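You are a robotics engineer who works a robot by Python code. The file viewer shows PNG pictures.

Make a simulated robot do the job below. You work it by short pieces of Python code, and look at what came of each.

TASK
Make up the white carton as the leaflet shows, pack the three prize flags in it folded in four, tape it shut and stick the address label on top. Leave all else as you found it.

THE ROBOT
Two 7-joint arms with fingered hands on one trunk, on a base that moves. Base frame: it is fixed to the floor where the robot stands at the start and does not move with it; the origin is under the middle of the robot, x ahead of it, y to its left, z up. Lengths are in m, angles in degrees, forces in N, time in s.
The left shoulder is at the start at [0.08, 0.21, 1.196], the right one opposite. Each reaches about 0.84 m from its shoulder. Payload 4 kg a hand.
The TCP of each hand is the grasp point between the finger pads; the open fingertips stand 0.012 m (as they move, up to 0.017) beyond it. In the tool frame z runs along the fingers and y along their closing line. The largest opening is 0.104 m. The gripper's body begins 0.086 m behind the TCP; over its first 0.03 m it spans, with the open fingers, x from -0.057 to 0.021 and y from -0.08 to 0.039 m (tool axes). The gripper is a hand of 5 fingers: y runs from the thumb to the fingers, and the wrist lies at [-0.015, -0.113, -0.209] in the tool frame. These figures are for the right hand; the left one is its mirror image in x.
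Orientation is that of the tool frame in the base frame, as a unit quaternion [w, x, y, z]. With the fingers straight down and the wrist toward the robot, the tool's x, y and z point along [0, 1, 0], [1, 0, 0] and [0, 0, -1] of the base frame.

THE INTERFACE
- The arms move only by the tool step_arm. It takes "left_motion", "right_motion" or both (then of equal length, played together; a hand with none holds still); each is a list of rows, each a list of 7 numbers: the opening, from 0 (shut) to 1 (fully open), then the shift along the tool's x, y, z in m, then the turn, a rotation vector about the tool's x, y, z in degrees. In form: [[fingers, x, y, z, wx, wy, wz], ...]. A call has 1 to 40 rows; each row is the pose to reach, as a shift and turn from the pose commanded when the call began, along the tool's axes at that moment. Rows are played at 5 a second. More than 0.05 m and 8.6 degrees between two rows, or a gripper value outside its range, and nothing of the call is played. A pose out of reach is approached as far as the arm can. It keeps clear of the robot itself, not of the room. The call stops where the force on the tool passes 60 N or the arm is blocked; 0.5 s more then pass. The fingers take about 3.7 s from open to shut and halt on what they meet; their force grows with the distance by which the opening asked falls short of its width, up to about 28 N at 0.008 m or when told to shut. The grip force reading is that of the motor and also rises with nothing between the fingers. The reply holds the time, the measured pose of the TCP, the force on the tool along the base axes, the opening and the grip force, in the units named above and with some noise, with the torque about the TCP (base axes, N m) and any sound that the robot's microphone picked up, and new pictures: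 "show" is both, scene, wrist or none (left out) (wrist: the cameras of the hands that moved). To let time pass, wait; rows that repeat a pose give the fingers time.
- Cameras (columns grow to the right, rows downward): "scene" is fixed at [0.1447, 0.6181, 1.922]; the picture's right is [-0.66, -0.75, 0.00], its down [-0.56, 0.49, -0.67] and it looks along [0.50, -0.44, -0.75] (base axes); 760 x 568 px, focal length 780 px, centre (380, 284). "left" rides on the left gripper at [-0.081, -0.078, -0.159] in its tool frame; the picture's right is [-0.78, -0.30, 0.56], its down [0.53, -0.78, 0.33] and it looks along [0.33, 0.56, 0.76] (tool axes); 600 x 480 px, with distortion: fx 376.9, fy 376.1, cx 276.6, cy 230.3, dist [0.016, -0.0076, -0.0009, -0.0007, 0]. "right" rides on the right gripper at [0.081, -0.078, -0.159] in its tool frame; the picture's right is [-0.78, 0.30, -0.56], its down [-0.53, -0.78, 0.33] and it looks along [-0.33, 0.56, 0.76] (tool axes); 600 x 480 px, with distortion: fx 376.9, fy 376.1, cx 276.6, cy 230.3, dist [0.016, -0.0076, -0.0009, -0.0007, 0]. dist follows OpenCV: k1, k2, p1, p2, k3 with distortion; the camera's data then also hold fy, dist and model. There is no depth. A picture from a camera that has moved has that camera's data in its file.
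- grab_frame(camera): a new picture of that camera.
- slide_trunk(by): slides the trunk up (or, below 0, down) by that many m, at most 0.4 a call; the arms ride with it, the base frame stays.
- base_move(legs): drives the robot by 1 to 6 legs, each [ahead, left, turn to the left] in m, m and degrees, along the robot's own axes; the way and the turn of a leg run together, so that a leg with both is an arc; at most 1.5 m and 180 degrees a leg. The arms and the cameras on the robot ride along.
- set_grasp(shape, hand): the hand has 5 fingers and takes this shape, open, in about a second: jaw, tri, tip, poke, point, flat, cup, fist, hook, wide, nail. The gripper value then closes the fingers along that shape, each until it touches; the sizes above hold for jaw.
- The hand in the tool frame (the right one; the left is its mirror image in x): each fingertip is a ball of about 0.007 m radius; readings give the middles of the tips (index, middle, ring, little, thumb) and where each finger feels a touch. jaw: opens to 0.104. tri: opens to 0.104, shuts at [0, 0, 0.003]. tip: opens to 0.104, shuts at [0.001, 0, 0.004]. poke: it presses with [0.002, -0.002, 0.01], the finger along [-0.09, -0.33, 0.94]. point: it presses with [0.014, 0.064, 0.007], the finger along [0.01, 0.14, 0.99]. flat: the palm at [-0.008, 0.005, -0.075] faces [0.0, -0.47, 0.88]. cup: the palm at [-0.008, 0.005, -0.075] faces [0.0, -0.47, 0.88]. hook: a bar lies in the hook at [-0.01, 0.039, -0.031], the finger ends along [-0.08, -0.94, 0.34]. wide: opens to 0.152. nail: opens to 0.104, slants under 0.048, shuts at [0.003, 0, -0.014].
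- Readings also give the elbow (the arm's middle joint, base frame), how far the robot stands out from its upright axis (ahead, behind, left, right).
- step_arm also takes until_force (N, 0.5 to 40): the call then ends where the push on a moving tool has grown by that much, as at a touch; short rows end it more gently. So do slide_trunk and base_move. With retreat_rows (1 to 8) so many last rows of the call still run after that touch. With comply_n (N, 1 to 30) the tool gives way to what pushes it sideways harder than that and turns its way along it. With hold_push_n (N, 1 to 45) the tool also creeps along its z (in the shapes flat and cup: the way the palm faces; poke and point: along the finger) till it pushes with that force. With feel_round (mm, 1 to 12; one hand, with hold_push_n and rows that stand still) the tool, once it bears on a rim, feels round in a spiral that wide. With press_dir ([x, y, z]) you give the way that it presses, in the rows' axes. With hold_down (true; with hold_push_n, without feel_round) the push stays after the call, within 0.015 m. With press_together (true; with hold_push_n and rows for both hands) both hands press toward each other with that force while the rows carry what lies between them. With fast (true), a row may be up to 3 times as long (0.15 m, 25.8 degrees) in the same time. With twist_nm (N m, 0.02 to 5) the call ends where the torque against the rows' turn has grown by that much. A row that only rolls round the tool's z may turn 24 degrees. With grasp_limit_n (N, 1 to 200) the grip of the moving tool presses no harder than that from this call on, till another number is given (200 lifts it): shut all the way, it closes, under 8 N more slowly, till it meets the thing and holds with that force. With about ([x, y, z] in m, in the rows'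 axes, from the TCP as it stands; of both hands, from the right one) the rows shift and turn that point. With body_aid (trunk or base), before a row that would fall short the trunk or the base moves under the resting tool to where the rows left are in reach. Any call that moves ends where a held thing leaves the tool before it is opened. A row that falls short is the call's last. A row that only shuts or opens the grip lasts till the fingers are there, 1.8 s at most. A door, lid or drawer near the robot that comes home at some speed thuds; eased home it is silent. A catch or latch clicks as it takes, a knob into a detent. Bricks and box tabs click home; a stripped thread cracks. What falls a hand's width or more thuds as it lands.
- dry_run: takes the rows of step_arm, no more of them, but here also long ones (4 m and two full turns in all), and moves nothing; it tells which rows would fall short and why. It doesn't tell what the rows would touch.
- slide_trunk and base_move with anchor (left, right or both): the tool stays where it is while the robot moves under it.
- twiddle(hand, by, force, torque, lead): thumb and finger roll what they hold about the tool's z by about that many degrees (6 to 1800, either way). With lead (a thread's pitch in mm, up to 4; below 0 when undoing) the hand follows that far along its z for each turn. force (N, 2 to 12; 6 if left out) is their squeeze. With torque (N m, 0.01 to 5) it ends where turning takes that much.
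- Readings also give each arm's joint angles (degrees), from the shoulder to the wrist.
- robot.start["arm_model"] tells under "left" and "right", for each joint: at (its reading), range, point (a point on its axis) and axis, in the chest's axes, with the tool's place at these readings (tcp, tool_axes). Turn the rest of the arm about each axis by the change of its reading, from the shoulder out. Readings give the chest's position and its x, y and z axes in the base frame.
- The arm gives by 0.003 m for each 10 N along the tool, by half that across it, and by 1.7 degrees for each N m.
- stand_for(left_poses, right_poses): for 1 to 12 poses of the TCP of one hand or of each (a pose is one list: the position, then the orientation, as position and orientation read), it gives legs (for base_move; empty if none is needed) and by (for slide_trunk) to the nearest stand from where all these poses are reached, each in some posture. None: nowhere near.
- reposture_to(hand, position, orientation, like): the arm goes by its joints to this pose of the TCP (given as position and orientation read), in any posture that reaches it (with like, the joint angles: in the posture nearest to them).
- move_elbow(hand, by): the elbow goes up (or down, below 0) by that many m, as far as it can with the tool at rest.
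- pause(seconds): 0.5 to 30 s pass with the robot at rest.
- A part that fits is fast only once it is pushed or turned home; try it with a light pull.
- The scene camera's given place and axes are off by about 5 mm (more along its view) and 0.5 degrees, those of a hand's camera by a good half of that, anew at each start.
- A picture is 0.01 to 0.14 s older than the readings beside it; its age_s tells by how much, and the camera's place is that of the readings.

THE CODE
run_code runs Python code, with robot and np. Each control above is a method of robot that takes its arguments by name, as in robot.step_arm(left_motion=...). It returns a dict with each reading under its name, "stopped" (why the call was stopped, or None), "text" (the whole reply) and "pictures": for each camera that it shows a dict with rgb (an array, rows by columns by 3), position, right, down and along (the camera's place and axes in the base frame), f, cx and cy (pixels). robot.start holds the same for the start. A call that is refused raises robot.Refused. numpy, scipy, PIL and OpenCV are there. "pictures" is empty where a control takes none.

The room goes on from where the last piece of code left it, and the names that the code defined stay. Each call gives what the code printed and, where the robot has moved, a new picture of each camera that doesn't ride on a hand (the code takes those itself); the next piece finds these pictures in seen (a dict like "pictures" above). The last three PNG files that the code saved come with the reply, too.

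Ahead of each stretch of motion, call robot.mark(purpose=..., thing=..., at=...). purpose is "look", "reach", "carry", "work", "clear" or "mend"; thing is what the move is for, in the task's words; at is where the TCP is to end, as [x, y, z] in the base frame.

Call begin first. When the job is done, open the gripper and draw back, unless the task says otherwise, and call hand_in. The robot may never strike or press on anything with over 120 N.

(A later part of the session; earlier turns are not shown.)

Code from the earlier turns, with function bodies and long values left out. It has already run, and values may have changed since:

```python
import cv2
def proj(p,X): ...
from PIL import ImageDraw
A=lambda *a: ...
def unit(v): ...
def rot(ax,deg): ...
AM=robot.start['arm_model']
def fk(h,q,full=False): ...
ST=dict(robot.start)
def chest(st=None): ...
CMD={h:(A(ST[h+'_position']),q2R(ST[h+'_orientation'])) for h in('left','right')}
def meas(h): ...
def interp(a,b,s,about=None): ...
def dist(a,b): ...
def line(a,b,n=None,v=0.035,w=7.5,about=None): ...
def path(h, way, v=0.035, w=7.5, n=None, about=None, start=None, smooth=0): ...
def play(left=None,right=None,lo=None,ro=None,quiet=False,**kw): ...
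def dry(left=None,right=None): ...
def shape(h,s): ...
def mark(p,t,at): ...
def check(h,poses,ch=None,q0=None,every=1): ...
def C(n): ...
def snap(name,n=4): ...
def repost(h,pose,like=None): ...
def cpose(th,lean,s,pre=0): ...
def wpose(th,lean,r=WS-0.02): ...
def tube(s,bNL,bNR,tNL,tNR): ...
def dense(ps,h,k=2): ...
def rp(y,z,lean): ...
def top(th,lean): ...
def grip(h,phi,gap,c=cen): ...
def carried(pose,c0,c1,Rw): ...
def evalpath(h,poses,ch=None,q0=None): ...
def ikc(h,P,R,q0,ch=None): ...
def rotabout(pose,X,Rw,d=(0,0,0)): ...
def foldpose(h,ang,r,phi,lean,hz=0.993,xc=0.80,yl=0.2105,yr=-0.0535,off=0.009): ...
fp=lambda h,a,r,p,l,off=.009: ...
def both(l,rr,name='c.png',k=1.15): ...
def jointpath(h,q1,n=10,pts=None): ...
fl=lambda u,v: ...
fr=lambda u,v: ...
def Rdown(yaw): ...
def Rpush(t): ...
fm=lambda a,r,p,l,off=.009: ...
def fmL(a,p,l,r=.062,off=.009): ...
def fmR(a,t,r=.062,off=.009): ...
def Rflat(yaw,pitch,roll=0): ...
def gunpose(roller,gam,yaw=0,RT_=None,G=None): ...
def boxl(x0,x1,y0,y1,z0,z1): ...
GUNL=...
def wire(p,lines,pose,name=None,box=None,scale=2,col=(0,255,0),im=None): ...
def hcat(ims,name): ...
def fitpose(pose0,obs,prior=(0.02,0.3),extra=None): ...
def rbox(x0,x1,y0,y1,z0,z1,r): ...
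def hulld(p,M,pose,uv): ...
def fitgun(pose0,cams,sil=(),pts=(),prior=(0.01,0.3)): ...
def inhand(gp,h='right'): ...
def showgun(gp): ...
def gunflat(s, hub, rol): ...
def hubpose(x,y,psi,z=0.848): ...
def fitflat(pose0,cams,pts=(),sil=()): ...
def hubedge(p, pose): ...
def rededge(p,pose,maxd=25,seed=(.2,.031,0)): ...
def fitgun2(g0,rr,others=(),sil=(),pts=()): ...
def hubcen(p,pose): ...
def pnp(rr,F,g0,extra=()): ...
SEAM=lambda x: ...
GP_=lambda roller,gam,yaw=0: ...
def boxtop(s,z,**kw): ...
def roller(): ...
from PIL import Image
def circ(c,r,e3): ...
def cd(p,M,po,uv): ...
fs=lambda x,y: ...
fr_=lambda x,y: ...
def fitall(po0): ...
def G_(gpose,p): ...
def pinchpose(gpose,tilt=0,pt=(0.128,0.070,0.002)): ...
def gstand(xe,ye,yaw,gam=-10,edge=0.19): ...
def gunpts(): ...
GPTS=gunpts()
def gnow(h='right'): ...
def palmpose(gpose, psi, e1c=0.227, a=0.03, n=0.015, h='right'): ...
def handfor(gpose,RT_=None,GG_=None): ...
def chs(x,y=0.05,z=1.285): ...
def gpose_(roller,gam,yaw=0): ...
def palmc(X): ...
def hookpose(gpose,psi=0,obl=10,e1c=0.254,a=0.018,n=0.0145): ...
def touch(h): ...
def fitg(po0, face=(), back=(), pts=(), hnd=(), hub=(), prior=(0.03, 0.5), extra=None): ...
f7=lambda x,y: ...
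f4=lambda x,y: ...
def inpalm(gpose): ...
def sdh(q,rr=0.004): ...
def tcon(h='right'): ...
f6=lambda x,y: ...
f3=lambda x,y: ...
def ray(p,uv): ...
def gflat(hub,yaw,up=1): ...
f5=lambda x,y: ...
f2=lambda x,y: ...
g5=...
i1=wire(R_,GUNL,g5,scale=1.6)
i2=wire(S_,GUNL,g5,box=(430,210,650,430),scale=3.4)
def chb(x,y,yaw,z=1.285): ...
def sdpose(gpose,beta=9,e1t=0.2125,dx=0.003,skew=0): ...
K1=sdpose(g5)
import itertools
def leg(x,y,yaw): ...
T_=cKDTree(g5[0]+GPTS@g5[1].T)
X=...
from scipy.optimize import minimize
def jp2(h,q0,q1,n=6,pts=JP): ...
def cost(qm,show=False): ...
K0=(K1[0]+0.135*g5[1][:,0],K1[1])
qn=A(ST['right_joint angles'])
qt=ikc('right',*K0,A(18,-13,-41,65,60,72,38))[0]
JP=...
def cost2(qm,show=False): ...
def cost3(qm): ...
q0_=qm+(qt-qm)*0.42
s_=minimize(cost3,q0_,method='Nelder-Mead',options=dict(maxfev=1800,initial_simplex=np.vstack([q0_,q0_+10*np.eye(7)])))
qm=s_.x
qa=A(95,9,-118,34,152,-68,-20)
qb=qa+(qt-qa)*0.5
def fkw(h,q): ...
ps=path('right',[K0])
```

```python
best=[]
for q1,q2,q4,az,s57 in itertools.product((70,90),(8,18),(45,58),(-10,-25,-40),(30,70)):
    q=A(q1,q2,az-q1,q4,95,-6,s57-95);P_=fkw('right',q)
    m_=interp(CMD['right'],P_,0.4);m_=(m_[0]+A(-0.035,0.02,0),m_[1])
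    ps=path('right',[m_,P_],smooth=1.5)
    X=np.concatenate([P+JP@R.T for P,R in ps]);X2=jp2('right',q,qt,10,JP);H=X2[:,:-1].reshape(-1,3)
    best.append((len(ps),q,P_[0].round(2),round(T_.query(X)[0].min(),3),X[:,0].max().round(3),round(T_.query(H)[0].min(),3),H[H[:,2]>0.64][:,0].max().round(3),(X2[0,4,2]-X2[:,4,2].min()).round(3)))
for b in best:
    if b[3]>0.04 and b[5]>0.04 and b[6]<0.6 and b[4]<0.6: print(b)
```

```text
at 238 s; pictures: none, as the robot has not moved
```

```python
for b in best: print(b[0],b[1],*b[2:])
```

```text
15 [ 70.   8. -80.  45.  95.  -6. -65.] [ 0.52 -0.1   0.55] 0.051 0.578 0.021 0.607 0.0
19 [ 70.   8. -80.  45.  95.  -6. -25.] [ 0.54 -0.1   0.57] 0.04 0.583 0.021 0.599 0.0
14 [ 70.   8. -95.  45.  95.  -6. -65.] [ 0.51 -0.01  0.54] 0.058 0.572 0.024 0.618 0.0
18 [ 70.   8. -95.  45.  95.  -6. -25.] [ 0.53 -0.    0.56] 0.052 0.582 0.019 0.613 0.0
12 [  70.    8. -110.   45.   95.   -6.  -65.] [0.48 0.07 0.53] 0.066 0.545 0.029 0.619 0.0
16 [  70.    8. -110.   45.   95.   -6.  -25.] [0.49 0.09 0.54] 0.06 0.553 0.029 0.615 0.0
15 [ 70.   8. -80.  58.  95.  -6. -65.] [ 0.6  -0.1   0.65] 0.018 0.638 0.011 0.648 0.0
18 [ 70.   8. -80.  58.  95.  -6. -25.] [ 0.61 -0.1   0.67] 0.012 0.641 0.009 0.643 0.0
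13 [ 70.   8. -95.  58.  95.  -6. -65.] [0.59 0.01 0.63] 0.049 0.639 0.014 0.653 0.0
17 [ 70.   8. -95.  58.  95.  -6. -25.] [0.6  0.02 0.65] 0.042 0.641 0.016 0.653 0.0
11 [  70.    8. -110.   58.   95.   -6.  -65.] [0.55 0.11 0.62] 0.066 0.609 0.021 0.647 0.0
16 [  70.    8. -110.   58.   95.   -6.  -25.] [0.56 0.13 0.64] 0.059 0.608 0.019 0.647 0.0
15 [ 70.  18. -80.  45.  95.  -6. -65.] [ 0.52 -0.22  0.58] 0.031 0.579 0.005 0.626 0.0
19 [ 70.  18. -80.  45.  95.  -6. -25.] [ 0.54 -0.21  0.6 ] 0.023 0.583 0.014 0.614 0.0
14 [ 70.  18. -95.  45.  95.  -6. -65.] [ 0.51 -0.13  0.55] 0.052 0.572 0.013 0.637 0.0
17 [ 70.  18. -95.  45.  95.  -6. -25.] [ 0.53 -0.12  0.57] 0.043 0.583 0.005 0.632 0.0
12 [  70.   18. -110.   45.   95.   -6.  -65.] [ 0.48 -0.05  0.52] 0.061 0.546 0.013 0.639 0.0
16 [  70.   18. -110.   45.   95.   -6.  -25.] [ 0.49 -0.03  0.54] 0.056 0.554 0.012 0.634 0.0
14 [ 70.  18. -80.  58.  95.  -6. -65.] [ 0.6  -0.2   0.67] 0.007 0.638 0.005 0.66 0.0
18 [ 70.  18. -80.  58.  95.  -6. -25.] [ 0.61 -0.19  0.69] 0.006 0.641 0.003 0.652 0.0
13 [ 70.  18. -95.  58.  95.  -6. -65.] [ 0.59 -0.09  0.64] 0.027 0.64 0.011 0.668 0.0
16 [ 70.  18. -95.  58.  95.  -6. -25.] [ 0.6  -0.08  0.66] 0.024 0.641 0.005 0.665 0.0
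11 [  70.   18. -110.   58.   95.   -6.  -65.] [0.55 0.01 0.6 ] 0.058 0.609 0.015 0.663 0.0
15 [  70.   18. -110.   58.   95.   -6.  -25.] [0.56 0.02 0.62] 0.051 0.609 0.012 0.663 0.0
16 [  90.    8. -100.   45.   95.   -6.  -65.] [ 0.49 -0.1   0.53] 0.055 0.548 0.016 0.607 0.0
20 [  90.    8. -100.   45.   95.   -6.  -25.] [ 0.51 -0.09  0.55] 0.049 0.554 0.017 0.596 0.0
14 [  90.    8. -115.   45.   95.   -6.  -65.] [ 0.48 -0.01  0.52] 0.062 0.54 0.021 0.62 0.0
18 [  90.    8. -115.   45.   95.   -6.  -25.] [0.5  0.   0.54] 0.056 0.553 0.02 0.613 0.0
12 [  90.    8. -130.   45.   95.   -6.  -65.] [0.45 0.08 0.51] 0.068 0.513 0.03 0.623 0.0
17 [  90.    8. -130.   45.   95.   -6.  -25.] [0.46 0.09 0.53] 0.063 0.523 0.027 0.618 0.0
15 [  90.    8. -100.   58.   95.   -6.  -65.] [ 0.57 -0.1   0.63] 0.026 0.613 0.009 0.641 0.0
18 [  90.    8. -100.   58.   95.   -6.  -25.] [ 0.58 -0.09  0.65] 0.021 0.616 0.008 0.633 0.0
13 [  90.    8. -115.   58.   95.   -6.  -65.] [0.56 0.01 0.61] 0.055 0.613 0.011 0.652 0.0
17 [  90.    8. -115.   58.   95.   -6.  -25.] [0.57 0.02 0.63] 0.048 0.616 0.016 0.646 0.0
11 [  90.    8. -130.   58.   95.   -6.  -65.] [0.52 0.12 0.6 ] 0.067 0.582 0.024 0.648 0.0
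16 [  90.    8. -130.   58.   95.   -6.  -25.] [0.53 0.13 0.62] 0.061 0.583 0.019 0.646 0.0
16 [  90.   18. -100.   45.   95.   -6.  -65.] [ 0.45 -0.21  0.54] 0.057 0.511 0.007 0.614 0.0
19 [  90.   18. -100.   45.   95.   -6.  -25.] [ 0.47 -0.2   0.56] 0.046 0.517 0.009 0.601 0.0
14 [  90.   18. -115.   45.   95.   -6.  -65.] [ 0.44 -0.12  0.52] 0.06 0.5 0.009 0.629 0.0
18 [  90.   18. -115.   45.   95.   -6.  -25.] [ 0.46 -0.11  0.53] 0.055 0.515 0.006 0.619 0.0
13 [  90.   18. -130.   45.   95.   -6.  -65.] [ 0.4  -0.04  0.49] 0.067 0.484 0.016 0.632 0.0
17 [  90.   18. -130.   45.   95.   -6.  -25.] [ 0.42 -0.02  0.51] 0.062 0.487 0.01 0.627 0.0
15 [  90.   18. -100.   58.   95.   -6.  -65.] [ 0.53 -0.2   0.63] 0.021 0.581 0.005 0.643 0.0
18 [  90.   18. -100.   58.   95.   -6.  -25.] [ 0.55 -0.19  0.64] 0.017 0.586 0.003 0.631 0.0
13 [  90.   18. -115.   58.   95.   -6.  -65.] [ 0.52 -0.09  0.59] 0.052 0.578 0.008 0.654 0.0
17 [  90.   18. -115.   58.   95.   -6.  -25.] [ 0.54 -0.08  0.61] 0.043 0.584 0.005 0.648 0.0
12 [  90.   18. -130.   58.   95.   -6.  -65.] [0.48 0.01 0.57] 0.066 0.546 0.015 0.655 0.0
16 [  90.   18. -130.   58.   95.   -6.  -25.] [0.49 0.03 0.58] 0.06 0.55 0.015 0.651 0.0
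at 238 s; pictures: none, as the robot has not moved
```

```python
Sa=fkw('right',A(72,9,-97,45,98,-14,-55));Sb=fkw('right',A(62,2,-84,42,92,20,-25))
m_=interp(CMD['right'],Sa,0.4);m_=(m_[0]+A(-0.035,0.02,0),m_[1])
ps=path('right',[m_,Sa,Sb],v=0.04,w=8,smooth=1)
X=np.concatenate([P+JP@R.T for P,R in ps]);print(len(ps),T_.query(X)[0].min(),X[:,0].max(),Sb[0])
ps2=path('right',[K0],start=Sb,v=0.04,w=8);X=np.concatenate([P+JP@R.T for P,R in ps2]);print(len(ps2),T_.query(X)[0].min(),X[:,0].max())
q=check('right',ps+ps2,every=3)
print(dry(right=ps+ps2)['text'][:200])
```

```text
19 0.05731545163698509 0.5669637810569175 [ 0.5187 -0.0587  0.5379]
10 0.05200156860299894 0.5494190255286258
r 0 [  81.   37.  -99.   74.  111.  -81. -113.] err 0.000 0.0 margin 26 elbow [ 0.11 -0.18  0.98]
r 3 [  97.   30. -113.   73.  107.  -66. -103.] err 0.000 0.0 margin 10 elbow [ 0.08 -0.13  0.96]
r 6 [ 107.   24. -124.   68.  106.  -50.  -93.] err 0.000 0.0 margin 0 elbow [ 0.07 -0.1   0.95]
r 9 [ 105.   17. -126.   60.  105.  -33.  -79.] err 0.000 0.0 margin 2 elbow [ 0.09 -0.08  0.94]
r 12 [  97.    4. -108.   48.   85.  -22.  -57.] err 0.000 0.0 margin 10 elbow [ 0.13 -0.02  0.92]
r 15 [ 107.    4. -123.   46.  139.   -2.  -92.] err 0.000 0.1 margin 0 elbow [ 0.13 -0.02  0.92]
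r 18 [  89.   -1. -103.   42.   84.   17.  -25.] err 0.000 0.0 margin 18 elbow [0.15 0.   0.92]
r 21 [  93.   16. -147.   57.  102.   50.    5.] err 0.000 0.0 margin 0 elbow [ 0.12 -0.09  0.94]
r 24 [  58.   24. -147.   62.  123.   87.   26.] err 0.000 0.0 margin 0 elbow [ 0.18 -0.14  0.95]
r 27 [  60.   21. -143.   66.  116.  104.   35.] err 0.000 0.0 margin 4 elbow [ 0.17 -0.12  0.95]
r 28 [  61.   19. -140.   67.  112.  108.   37.] err 0.000 0.0 margin 7 elbow [ 0.17 -0.12  0.94]
every row is in reach
right fingertips at the last pose, as now bent (base frame): [[0.452, -0.115, 0.82], [0.457, -0.123, 0.803], [0.454, -0.117, 0.783], [0.445, -0.104, 0.763], [0.421, -0.118, 0.86]]
every row is in reach
right fingertips at the last pose, as now bent (base frame): [[0.452, -0.115, 0.82], [0.457, -0.123, 0.803], [0.454, -0.117, 0.783], [0.445, -0.104, 0.763], [0.421, -0.118, 0.86]
at 238 s; pictures: scene
```

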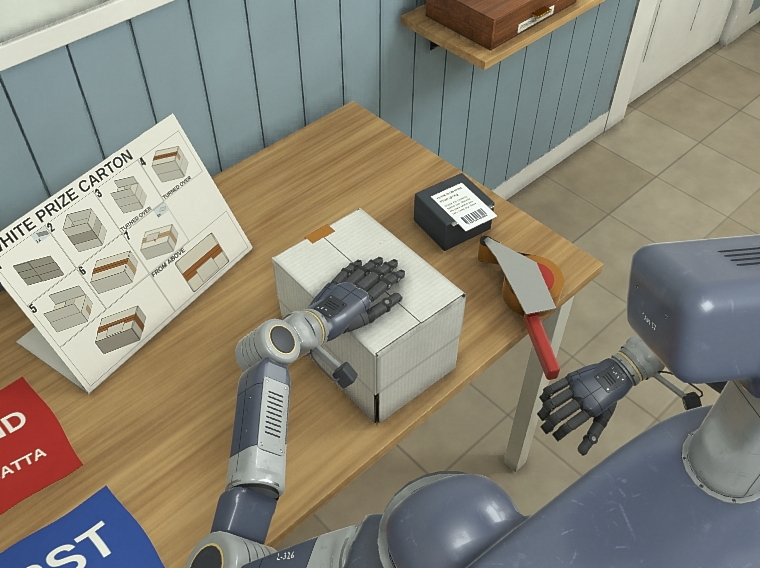

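```python
mark('mend','tape gun',K0[0])
r=play(right=ps,ro=1.0)
print(ST['right_elbow'],chest()[0])
```

```text
t 243.4 stopped: None
  r P [ 0.519 -0.058  0.537] err [ 0.3  0.7 -0.9] 0.3deg F [-3.2, 0.1, 0.7] T [-0.1, -0.1, 0.2] open 0.04 gf 0.0 q [106, -24, -56, 42, 108, -14, -110]
  | left_touch: [-, -, -, -, [-0.026, 0.0045, -0.0652]]
  | right joints allow a turn about the tool's z of: [10.0, -20.0]
  | stops so far: 1, the hardest at 62 N
[0.228, 0.113, 0.95] [0.162  0.2204 1.2192]
at 243 s; pictures: scene
```

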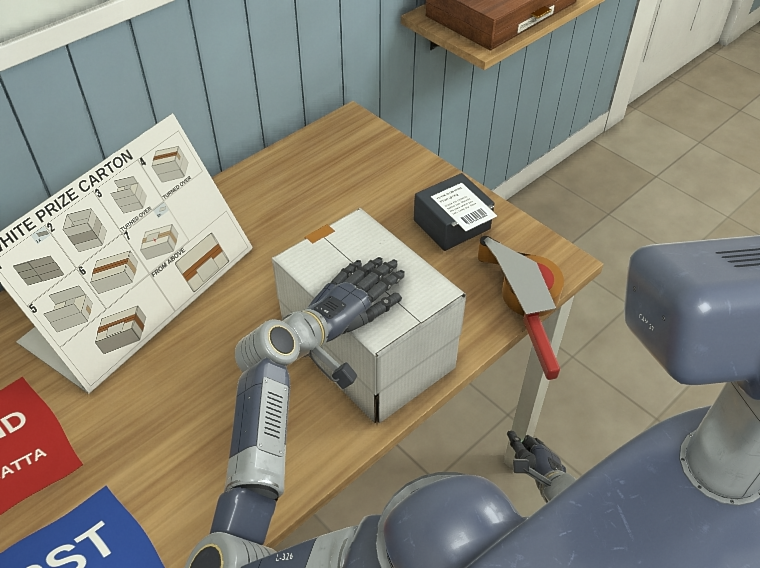

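```python
qn=A(ST['right_joint angles'])
for s in(0.3,0.5,0.7,1.0):
    P_=interp(CMD['right'],K0,s);q=ikc('right',*P_,A(15,-12,-32,55,55,20+55*s,-10+50*s))[0]
    X2=jp2('right',qn,q,10,JP);H=X2[:,:-1].reshape(-1,3)
    print(s,q.round(0),'gun %.3f'%T_.query(H)[0].min(),'xmax %.3f'%H[:,0].max(),'xmax high %.3f'%np.r_[0,H[H[:,2]>0.66][:,0]].max(),'sink %.3f'%(X2[0,4,2]-X2[:,4,2].min()),'len %.2f'%np.linalg.norm(np.diff(X2[:,4],axis=0),axis=1).sum(),X2[-1,-1].round(2))
```

```text
0.3 [ 14. -13. -23.  57.  53.  28.  13.] gun 0.107 xmax 0.563 xmax high 0.521 sink 0.030 len 0.27 [0.09 0.04 0.93]
0.5 [ 10. -17. -23.  61.  51.  41.  24.] gun 0.061 xmax 0.563 xmax high 0.498 sink 0.027 len 0.32 [0.07 0.04 0.94]
0.7 [ 11. -19. -27.  64.  52.  55.  32.] gun 0.059 xmax 0.563 xmax high 0.490 sink 0.025 len 0.36 [0.06 0.05 0.94]
1.0 [ 14. -17. -37.  67.  58.  74.  39.] gun 0.055 xmax 0.563 xmax high 0.478 sink 0.021 len 0.42 [0.07 0.05 0.94]
at 243 s; pictures: none, as the robot has not moved
```

```python
r=repost('right',K0,q)
shape('right','jaw')
snap('R65');snap('sc65')
i1=wire(C('R65'),GUNL,g5,scale=1.6);i2=wire(C('sc65'),GUNL,g5,box=(430,230,650,450),scale=3.4)
hcat([i1,i2],'a.png')
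```

```text
t 247.7 stopped: None
  r P [ 0.478 -0.09   0.811] err [ 0.1  0.2 -0.2] 0.4deg F [-3.9, -4.7, -1.2] T [-0.27, 0.13, 0.79] open 0.04 gf 0.0 q [14, -18, -37, 67, 57, 73, 39]
  | left_touch: [-, -, -, -, [-0.0254, 0.0042, -0.0649]]
  | stops so far: 1, the hardest at 62 N
right jaw [[0.0057, 0.0577, 0.0033], [-0.0108, 0.0565, 0.0037], [-0.0283, 0.0571, 0.0002], [-0.0446, 0.0547, -0.0186], [0.0063, -0.0566, 0.0029]] None
at 249 s; pictures: scene, a.png
```

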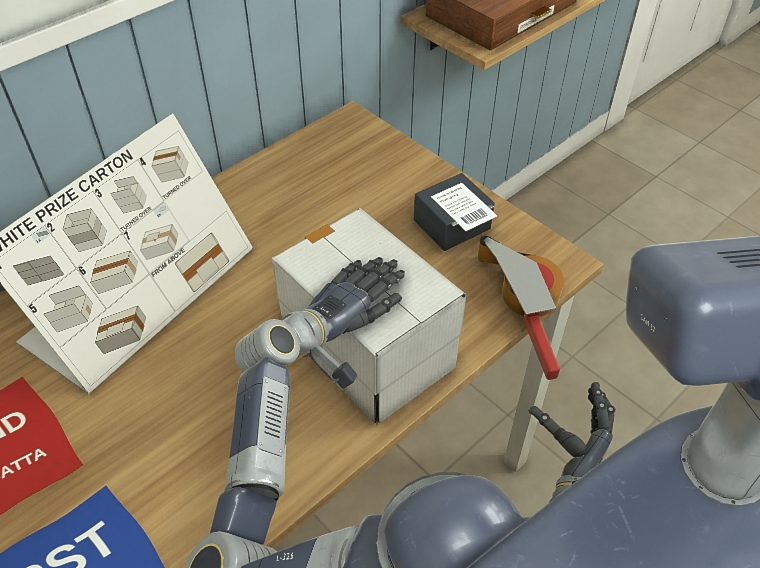

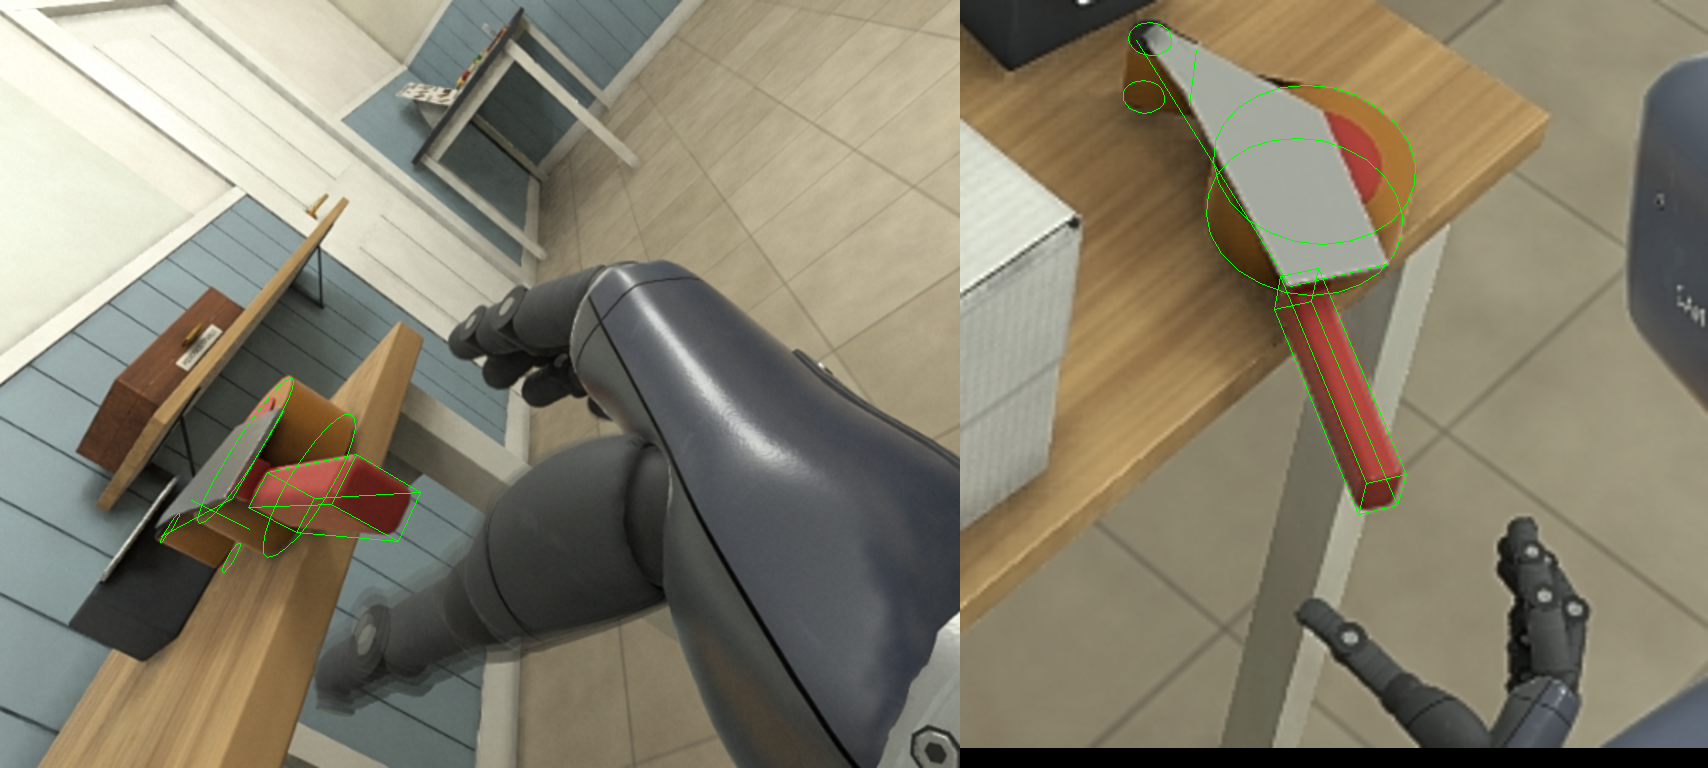

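```python
e1g=g5[1][:,0]
mark('reach','tape gun',K1[0])
ps=line(CMD['right'],(K1[0]+0.02*e1g,K1[1]),8)
r=play(right=ps,ro=list(np.linspace(0.93,0.45,8)))
snap('R66');snap('sc66')
print(ST['right_fingertips'])
def toolview(p,name,x=0.008,h='right',ppm=5000,gpose=None):
    P,R=meas(h);ys=np.arange(-0.08,0.08,1/ppm);zs=np.arange(0.04,-0.13,-1/ppm)
    Yg,Zg=np.meshgrid(ys,zs);X=P+np.stack([0*Yg+x,Yg,Zg],-1).reshape(-1,3)@R.T
    uv=proj(p,X).astype(np.float32);im=Image.fromarray(cv2.remap(p['rgb'],uv[:,0].reshape(Yg.shape),uv[:,1].reshape(Yg.shape),cv2.INTER_CUBIC));d=ImageDraw.Draw(im)
    for y in np.arange(-0.07,0.08,0.01):
        d.text(((y+.08)*ppm-10,2),'%d'%round(y*1000),fill=(255,0,0))
        for z in np.arange(0.03,-0.13,-0.01):
            u,v=(y+.08)*ppm,(0.04-z)*ppm;d.ellipse([u-1,v-1,u+1,v+1],fill=(255,0,255))
    for z in np.arange(0.03,-0.13,-0.01): d.text((2,(0.04-z)*ppm-5),'%d'%round(z*1000),fill=(255,0,0))
    im.save(name);print('view dir in tool',R.T@unit(P-p['position']));return im
i1=wire(C('R66'),GUNL,g5,scale=1.7);i2=toolview(C('sc66'),'b.png')
hcat([i1,i2],'a.png')
```

```text
t 250.8 stopped: None
  r P [ 0.5789 -0.1447  0.819 ] err [ 0.1  0.1 -0.5] 0.4deg F [-3.8, -3.9, 1.0] T [-0.27, 0.35, 0.62] open 0.0623 gf 0.1 q [16, 2, -46, 58, 74, 71, 33]
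  | left_touch: [-, -, -, -, [-0.0256, 0.0044, -0.0647]]
  | right joints allow a turn about the tool's z of: [80.0, -360.0]
  | stops so far: 1, the hardest at 62 N
[[0.006, 0.0549, 0.0034], [-0.0113, 0.0321, 0.004], [-0.0277, 0.0371, 0.0013], [-0.0432, 0.0378, -0.0108], [-0.0001, -0.0317, 0.0034]]
view dir in tool [-0.8334  0.3531  0.4251]
at 251 s; pictures: scene, b.png, a.png
```

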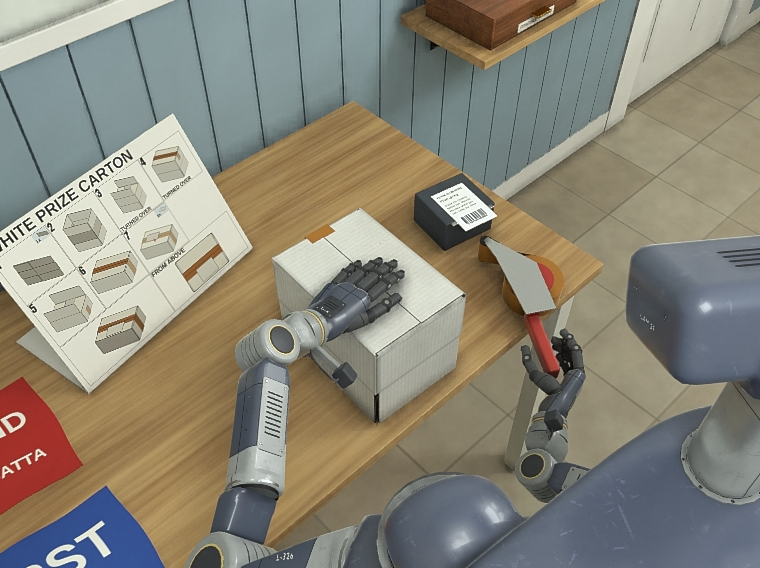

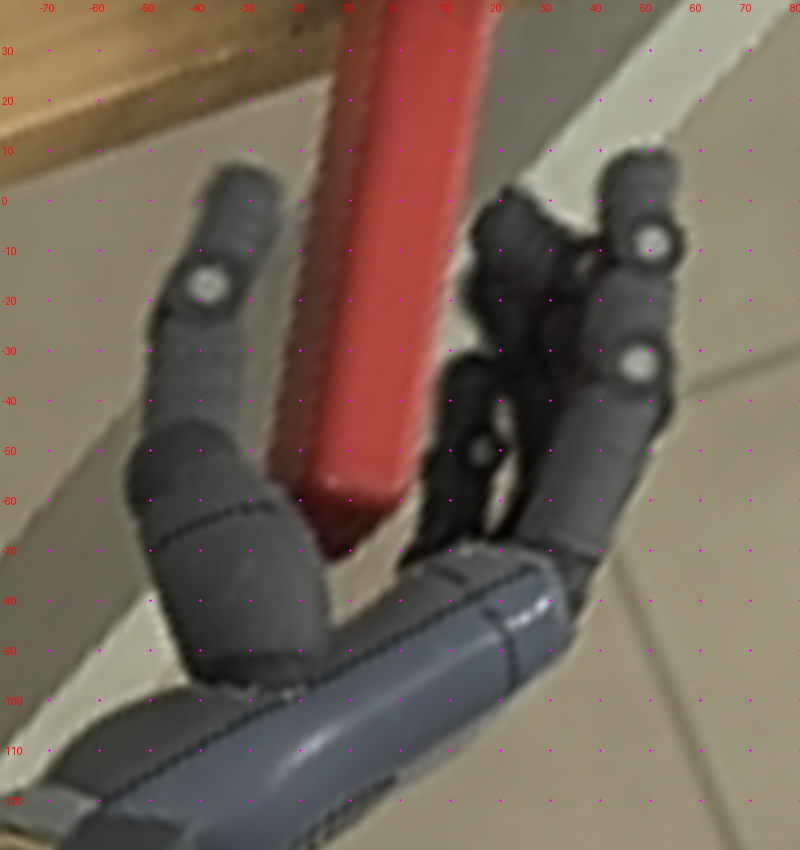

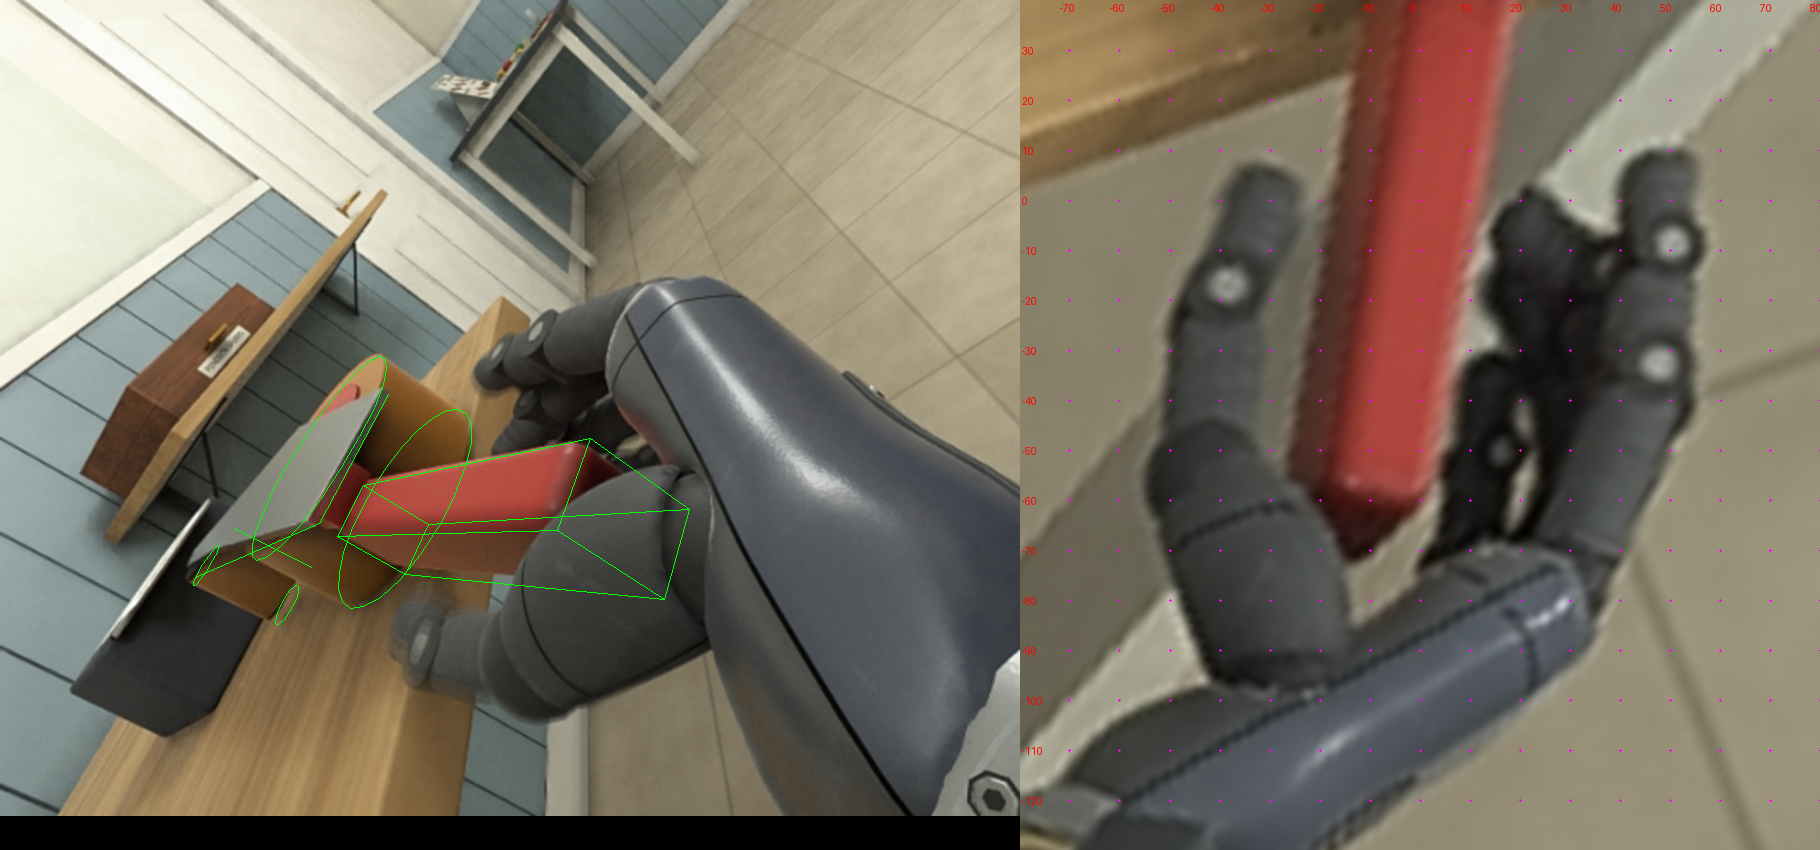

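```python
K1=sdpose(g5,beta=3,e1t=0.216,dx=0.002)
a_=(K1[0]+0.016*e1g,K1[1])
ps=line(CMD['right'],a_,2)+line(a_,K1,3)
r=play(right=ps,ro=[0.42,0.40,0.38,0.36,0.34])
snap('R67');snap('sc67')
print(ST['right_fingertips'])
i1=wire(C('R67'),GUNL,g5,scale=1.7);i2=toolview(C('sc67'),'b.png')
hcat([i1,i2],'b.png')
```

```text
t 252.8 stopped: None
  r P [ 0.5931 -0.1528  0.8192] err [-0.2 -0.1 -0.5] 0.3deg F [-5.2, -2.9, -0.3] T [-0.47, 0.29, 0.74] open 0.0333 gf 0.1 q [7, 10, -48, 51, 88, 82, 32]
  | left_touch: [-, -, -, -, [-0.0258, 0.0043, -0.0642]]
  | right joints allow a turn about the tool's z of: [90.0, -360.0]
  | stops so far: 1, the hardest at 62 N
[[0.0064, 0.0242, 0.0036], [-0.011, 0.0253, 0.0042], [-0.0267, 0.0258, 0.001], [-0.043, 0.0271, -0.012], [-0.0006, -0.0233, 0.003]]
view dir in tool [-0.8305  0.3073  0.4646]
at 253 s; pictures: scene, b.png
```

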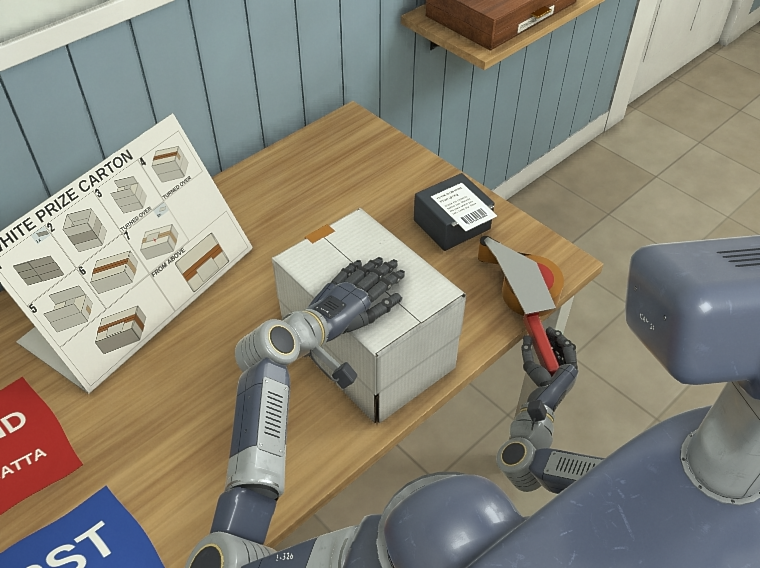

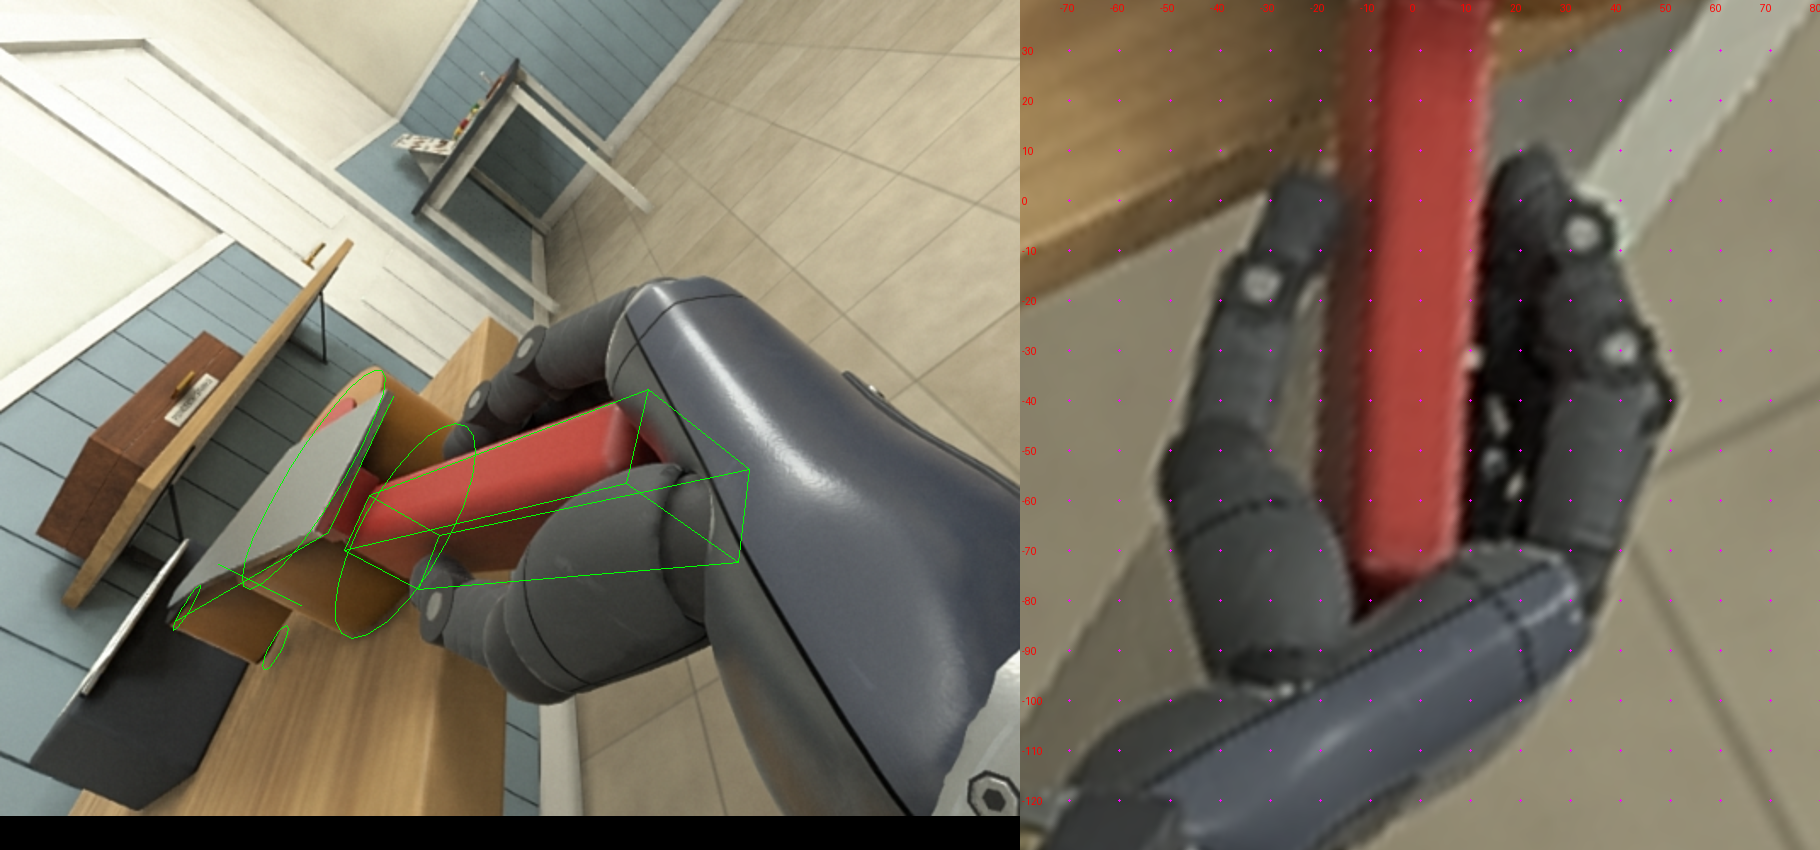

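```python
K1b=(K1[0]-0.004*e1g,K1[1])
r=play(right=[K1b]*5,ro=[0.32,0.32,0.0,0.0,0.0])
snap('R68');snap('sc68')
print(ST['right_fingertips'])
i1=wire(C('R68'),GUNL,g5,scale=1.7);i2=toolview(C('sc68'),'b.png')
hcat([i1,i2],'b.png')
wire(C('sc68'),GUNL,g5,'a.png',box=(460,220,600,400),scale=5)
```

```text
t 255.1 stopped: None
  r P [ 0.5968 -0.1545  0.8194] err [ 0.   0.1 -0.6] 0.2deg F [-4.6, -6.2, 0.1] T [-0.52, 0.28, 0.97] open 0.0154 gf 27.9 q [6, 11, -47, 50, 89, 82, 32]
  | left_mean force: [-2.09, -2.51, 0.54]
  | left_touch: [-, -, -, -, [-0.0263, 0.0038, -0.0653]]
  | right_mean force: [-4.97, -4.77, -0.1]
  | right_touch: [[0.0062, 0.0113, 0.0041], [-0.0111, 0.0107, 0.0039], -, -, [0.0002, -0.0115, 0.0017]]
  | right joints allow a turn about the tool's z of: [90.0, -360.0]
  | stops so far: 1, the hardest at 62 N
[[0.0058, 0.014, 0.004], [-0.0112, 0.0158, 0.0042], [-0.0272, 0.0095, 0.0012], [-0.0434, 0.0112, -0.0124], [0.0003, -0.0162, 0.0021]]
view dir in tool [-0.8283  0.3055  0.4697]
at 255 s; pictures: scene, b.png, a.png
```

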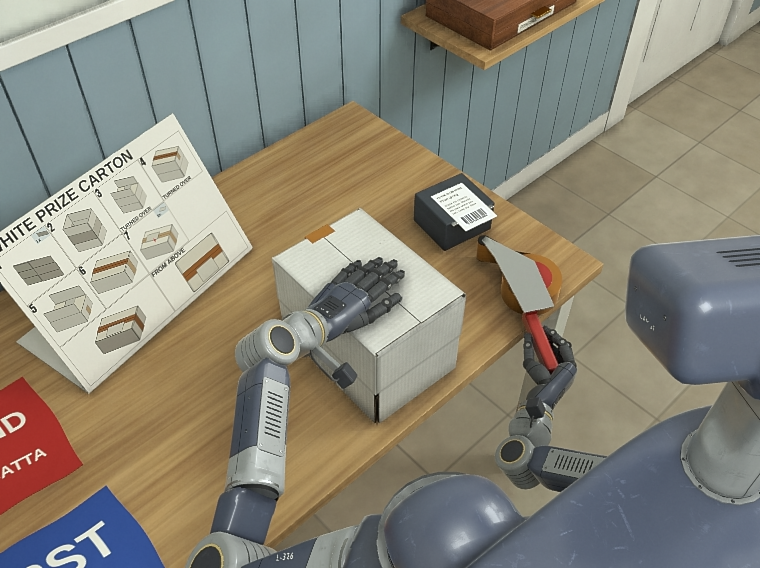

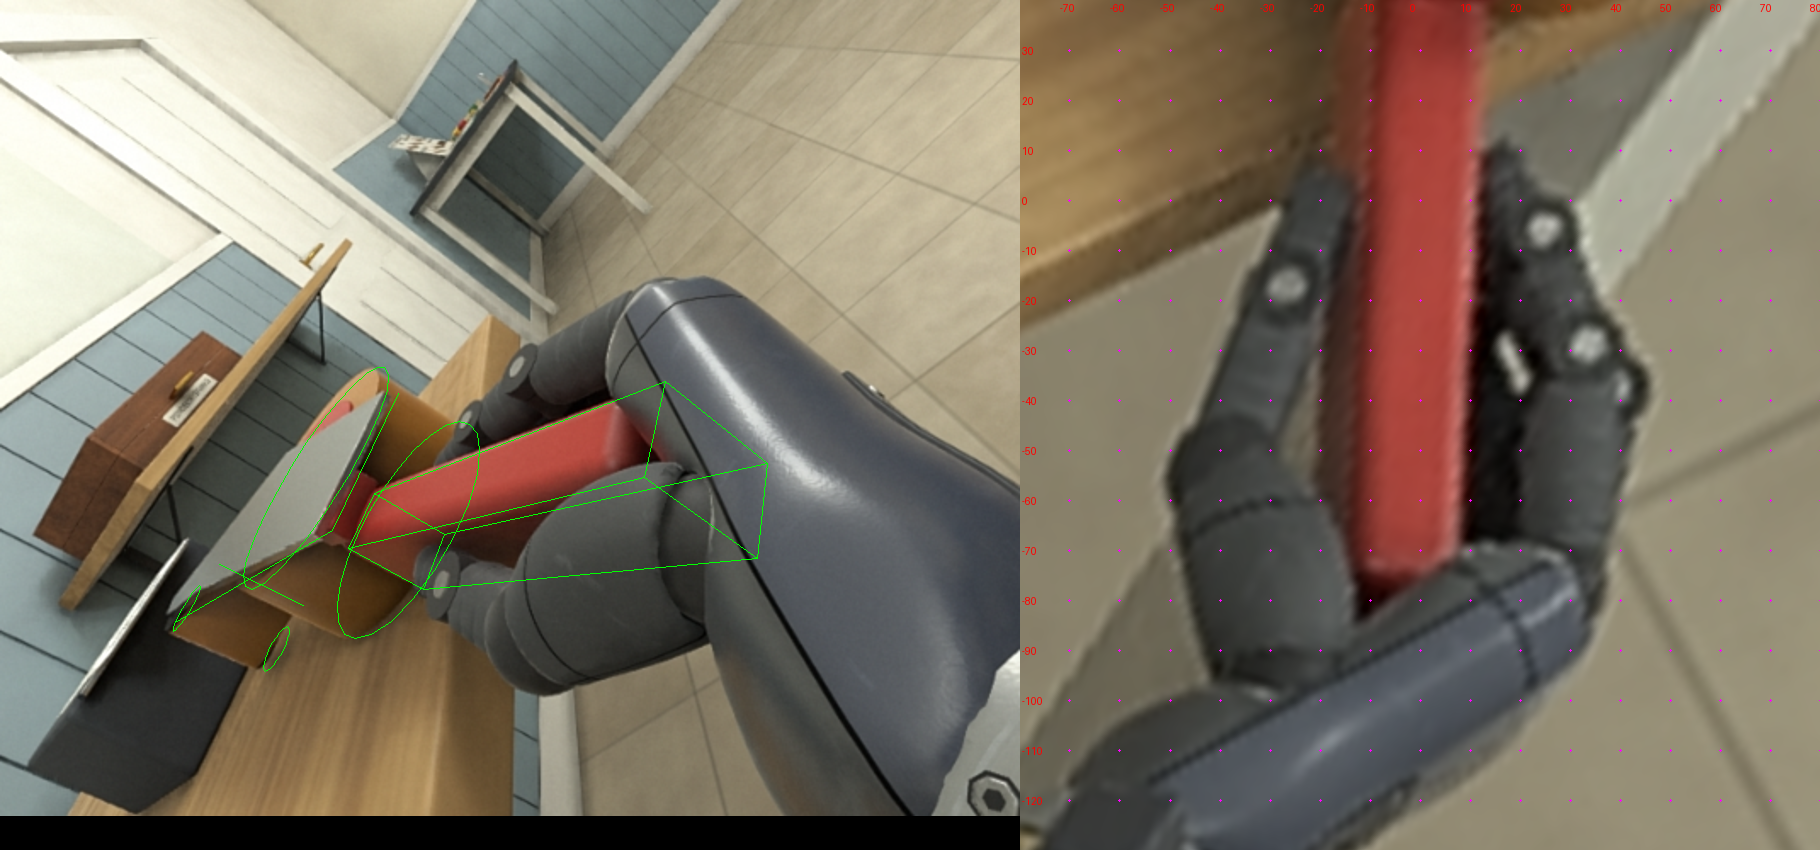

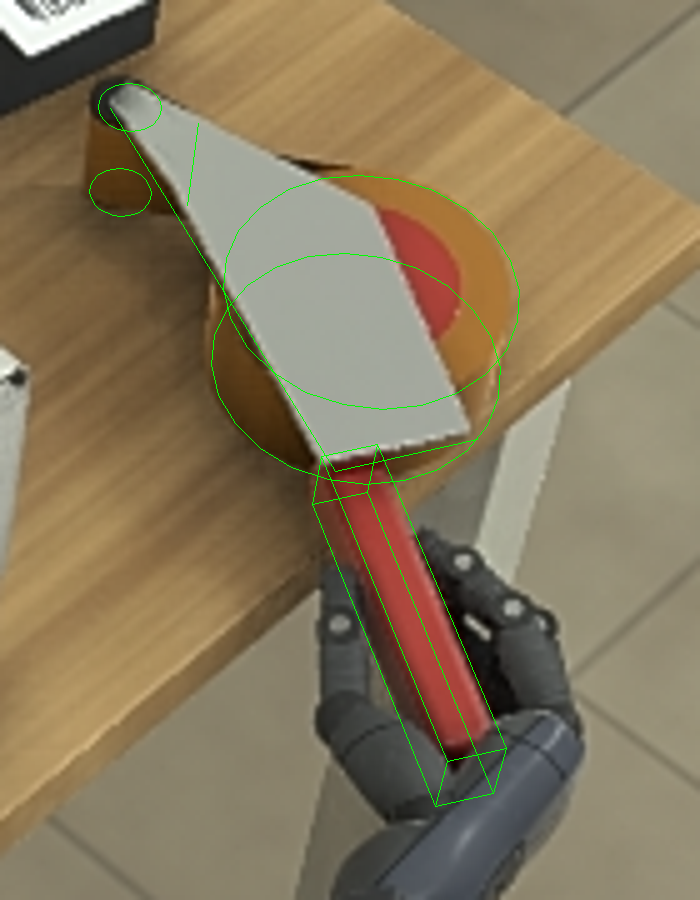

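```python
def inhand_nom(beta,e1t,dx):
    Pn,Rn=sdpose((np.zeros(3),np.eye(3)),beta,e1t,dx);return -Rn.T@Pn,Rn.T
RT,GG=inhand_nom(2.7,0.217,0.002)
g6=gnow();print(g6)
def gori(yaw,gam,rho):
    R=gpose_((0,0,0),gam,yaw)[1];return rot(R[:,0],rho-90)@R if (rot(R[:,0],-90)@R)[2,2]>0 else rot(R[:,0],90-rho)@R
yaw0=np.degrees(np.arctan2(-g6[1][1,0],-g6[1][0,0]));gam0=np.degrees(np.arcsin(g6[1][2,0]));rho0=np.degrees(np.arctan2(g6[1][2,1],g6[1][2,2]));print(yaw0,gam0,rho0,np.abs(gori(yaw0,gam0,rho0)-g6[1]).max())
cor=A(0,-0.011,-0.026);c0=G_(g6,cor);HEAD=GPTS[GPTS[:,0]<0.16]
gl=[]
for s in np.linspace(0,1,13)[1:]:
    Rg=gori(yaw0+6*s,gam0+(4-gam0)*s,rho0+(90-rho0)*s);P=c0-Rg@cor;P[2]=0.7995-(HEAD@Rg.T)[:,2].min()
    gl.append((P,Rg))
ps=[handfor(g) for g in gl];ps+=[(ps[-1][0]+A(0,0,d),ps[-1][1]) for d in(0.01,0.02,0.02)]
print([p[0].round(3).tolist() for p in ps[::3]])
check('right',ps,every=4)
mark('carry','tape gun',ps[-1][0])
r=play(right=ps,ro=0)
snap('R69');snap('sc69')
print(ST['right_fingertips'])
i1=wire(C('R69'),GUNL,gnow(),scale=1.6);i2=wire(C('sc69'),GUNL,gnow(),box=(430,200,650,430),scale=3.3)
hcat([i1,i2],'a.png')
```

```text
(array([ 0.8028, -0.229 ,  0.8305]), array([[-0.88  , -0.4737, -0.0334],
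       [ 0.4699, -0.8788,  0.0829],
       [-0.0686,  0.0572,  0.996 ]]))
-28.102067928795588 -3.9334338381704517 3.289694375572745 2.220446049250313e-16
[[0.598, -0.153, 0.824], [0.604, -0.144, 0.839], [0.611, -0.134, 0.851], [0.618, -0.122, 0.857], [0.622, -0.115, 0.867]]
r 0 [  7.  13. -49.  48.  87.  84.  28.] err 0.000 0.0 margin 31 elbow [ 0.2  -0.04  0.92]
r 4 [ 13.  12. -52.  47.  70.  84.   8.] err 0.000 0.0 margin 31 elbow [ 0.2  -0.04  0.92]
r 8 [ 26.   8. -54.  50.  44.  76.  -8.] err 0.000 0.0 margin 39 elbow [ 0.17 -0.03  0.92]
r 12 [ 39.   2. -51.  57.  15.  63. -13.] err 0.000 0.0 margin 52 elbow [ 0.15 -0.01  0.92]
r 14 [ 40.   0. -50.  60.  13.  61. -12.] err 0.000 0.0 margin 54 elbow [ 0.14 -0.    0.92]
t 258.5 stopped: None
  r P [ 0.6223 -0.1152  0.875 ] err [ 0.7 -0.  -1.8] 0.8deg F [-3.1, -3.5, -7.4] T [-0.34, 0.1, 0.37] open 0.0148 gf 28.1 q [41, 0, -50, 61, 11, 59, -12]
  | left_touch: [-, -, -, -, [-0.0246, 0.0038, -0.0647]]
  | right_touch: [[0.0083, 0.0096, 0.0041], [-0.0108, 0.0095, 0.003], -, -, [-0.0013, -0.0126, 0.0017]]
  | right joints allow a turn about the tool's z of: [170.0, -150.0]
  | stops so far: 1, the hardest at 62 N
[[0.0079, 0.0128, 0.0033], [-0.0099, 0.0151, 0.003], [-0.0272, 0.0095, 0.0012], [-0.0434, 0.0112, -0.0124], [-0.0019, -0.0167, 0.002]]
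at 259 s; pictures: scene, a.png
```

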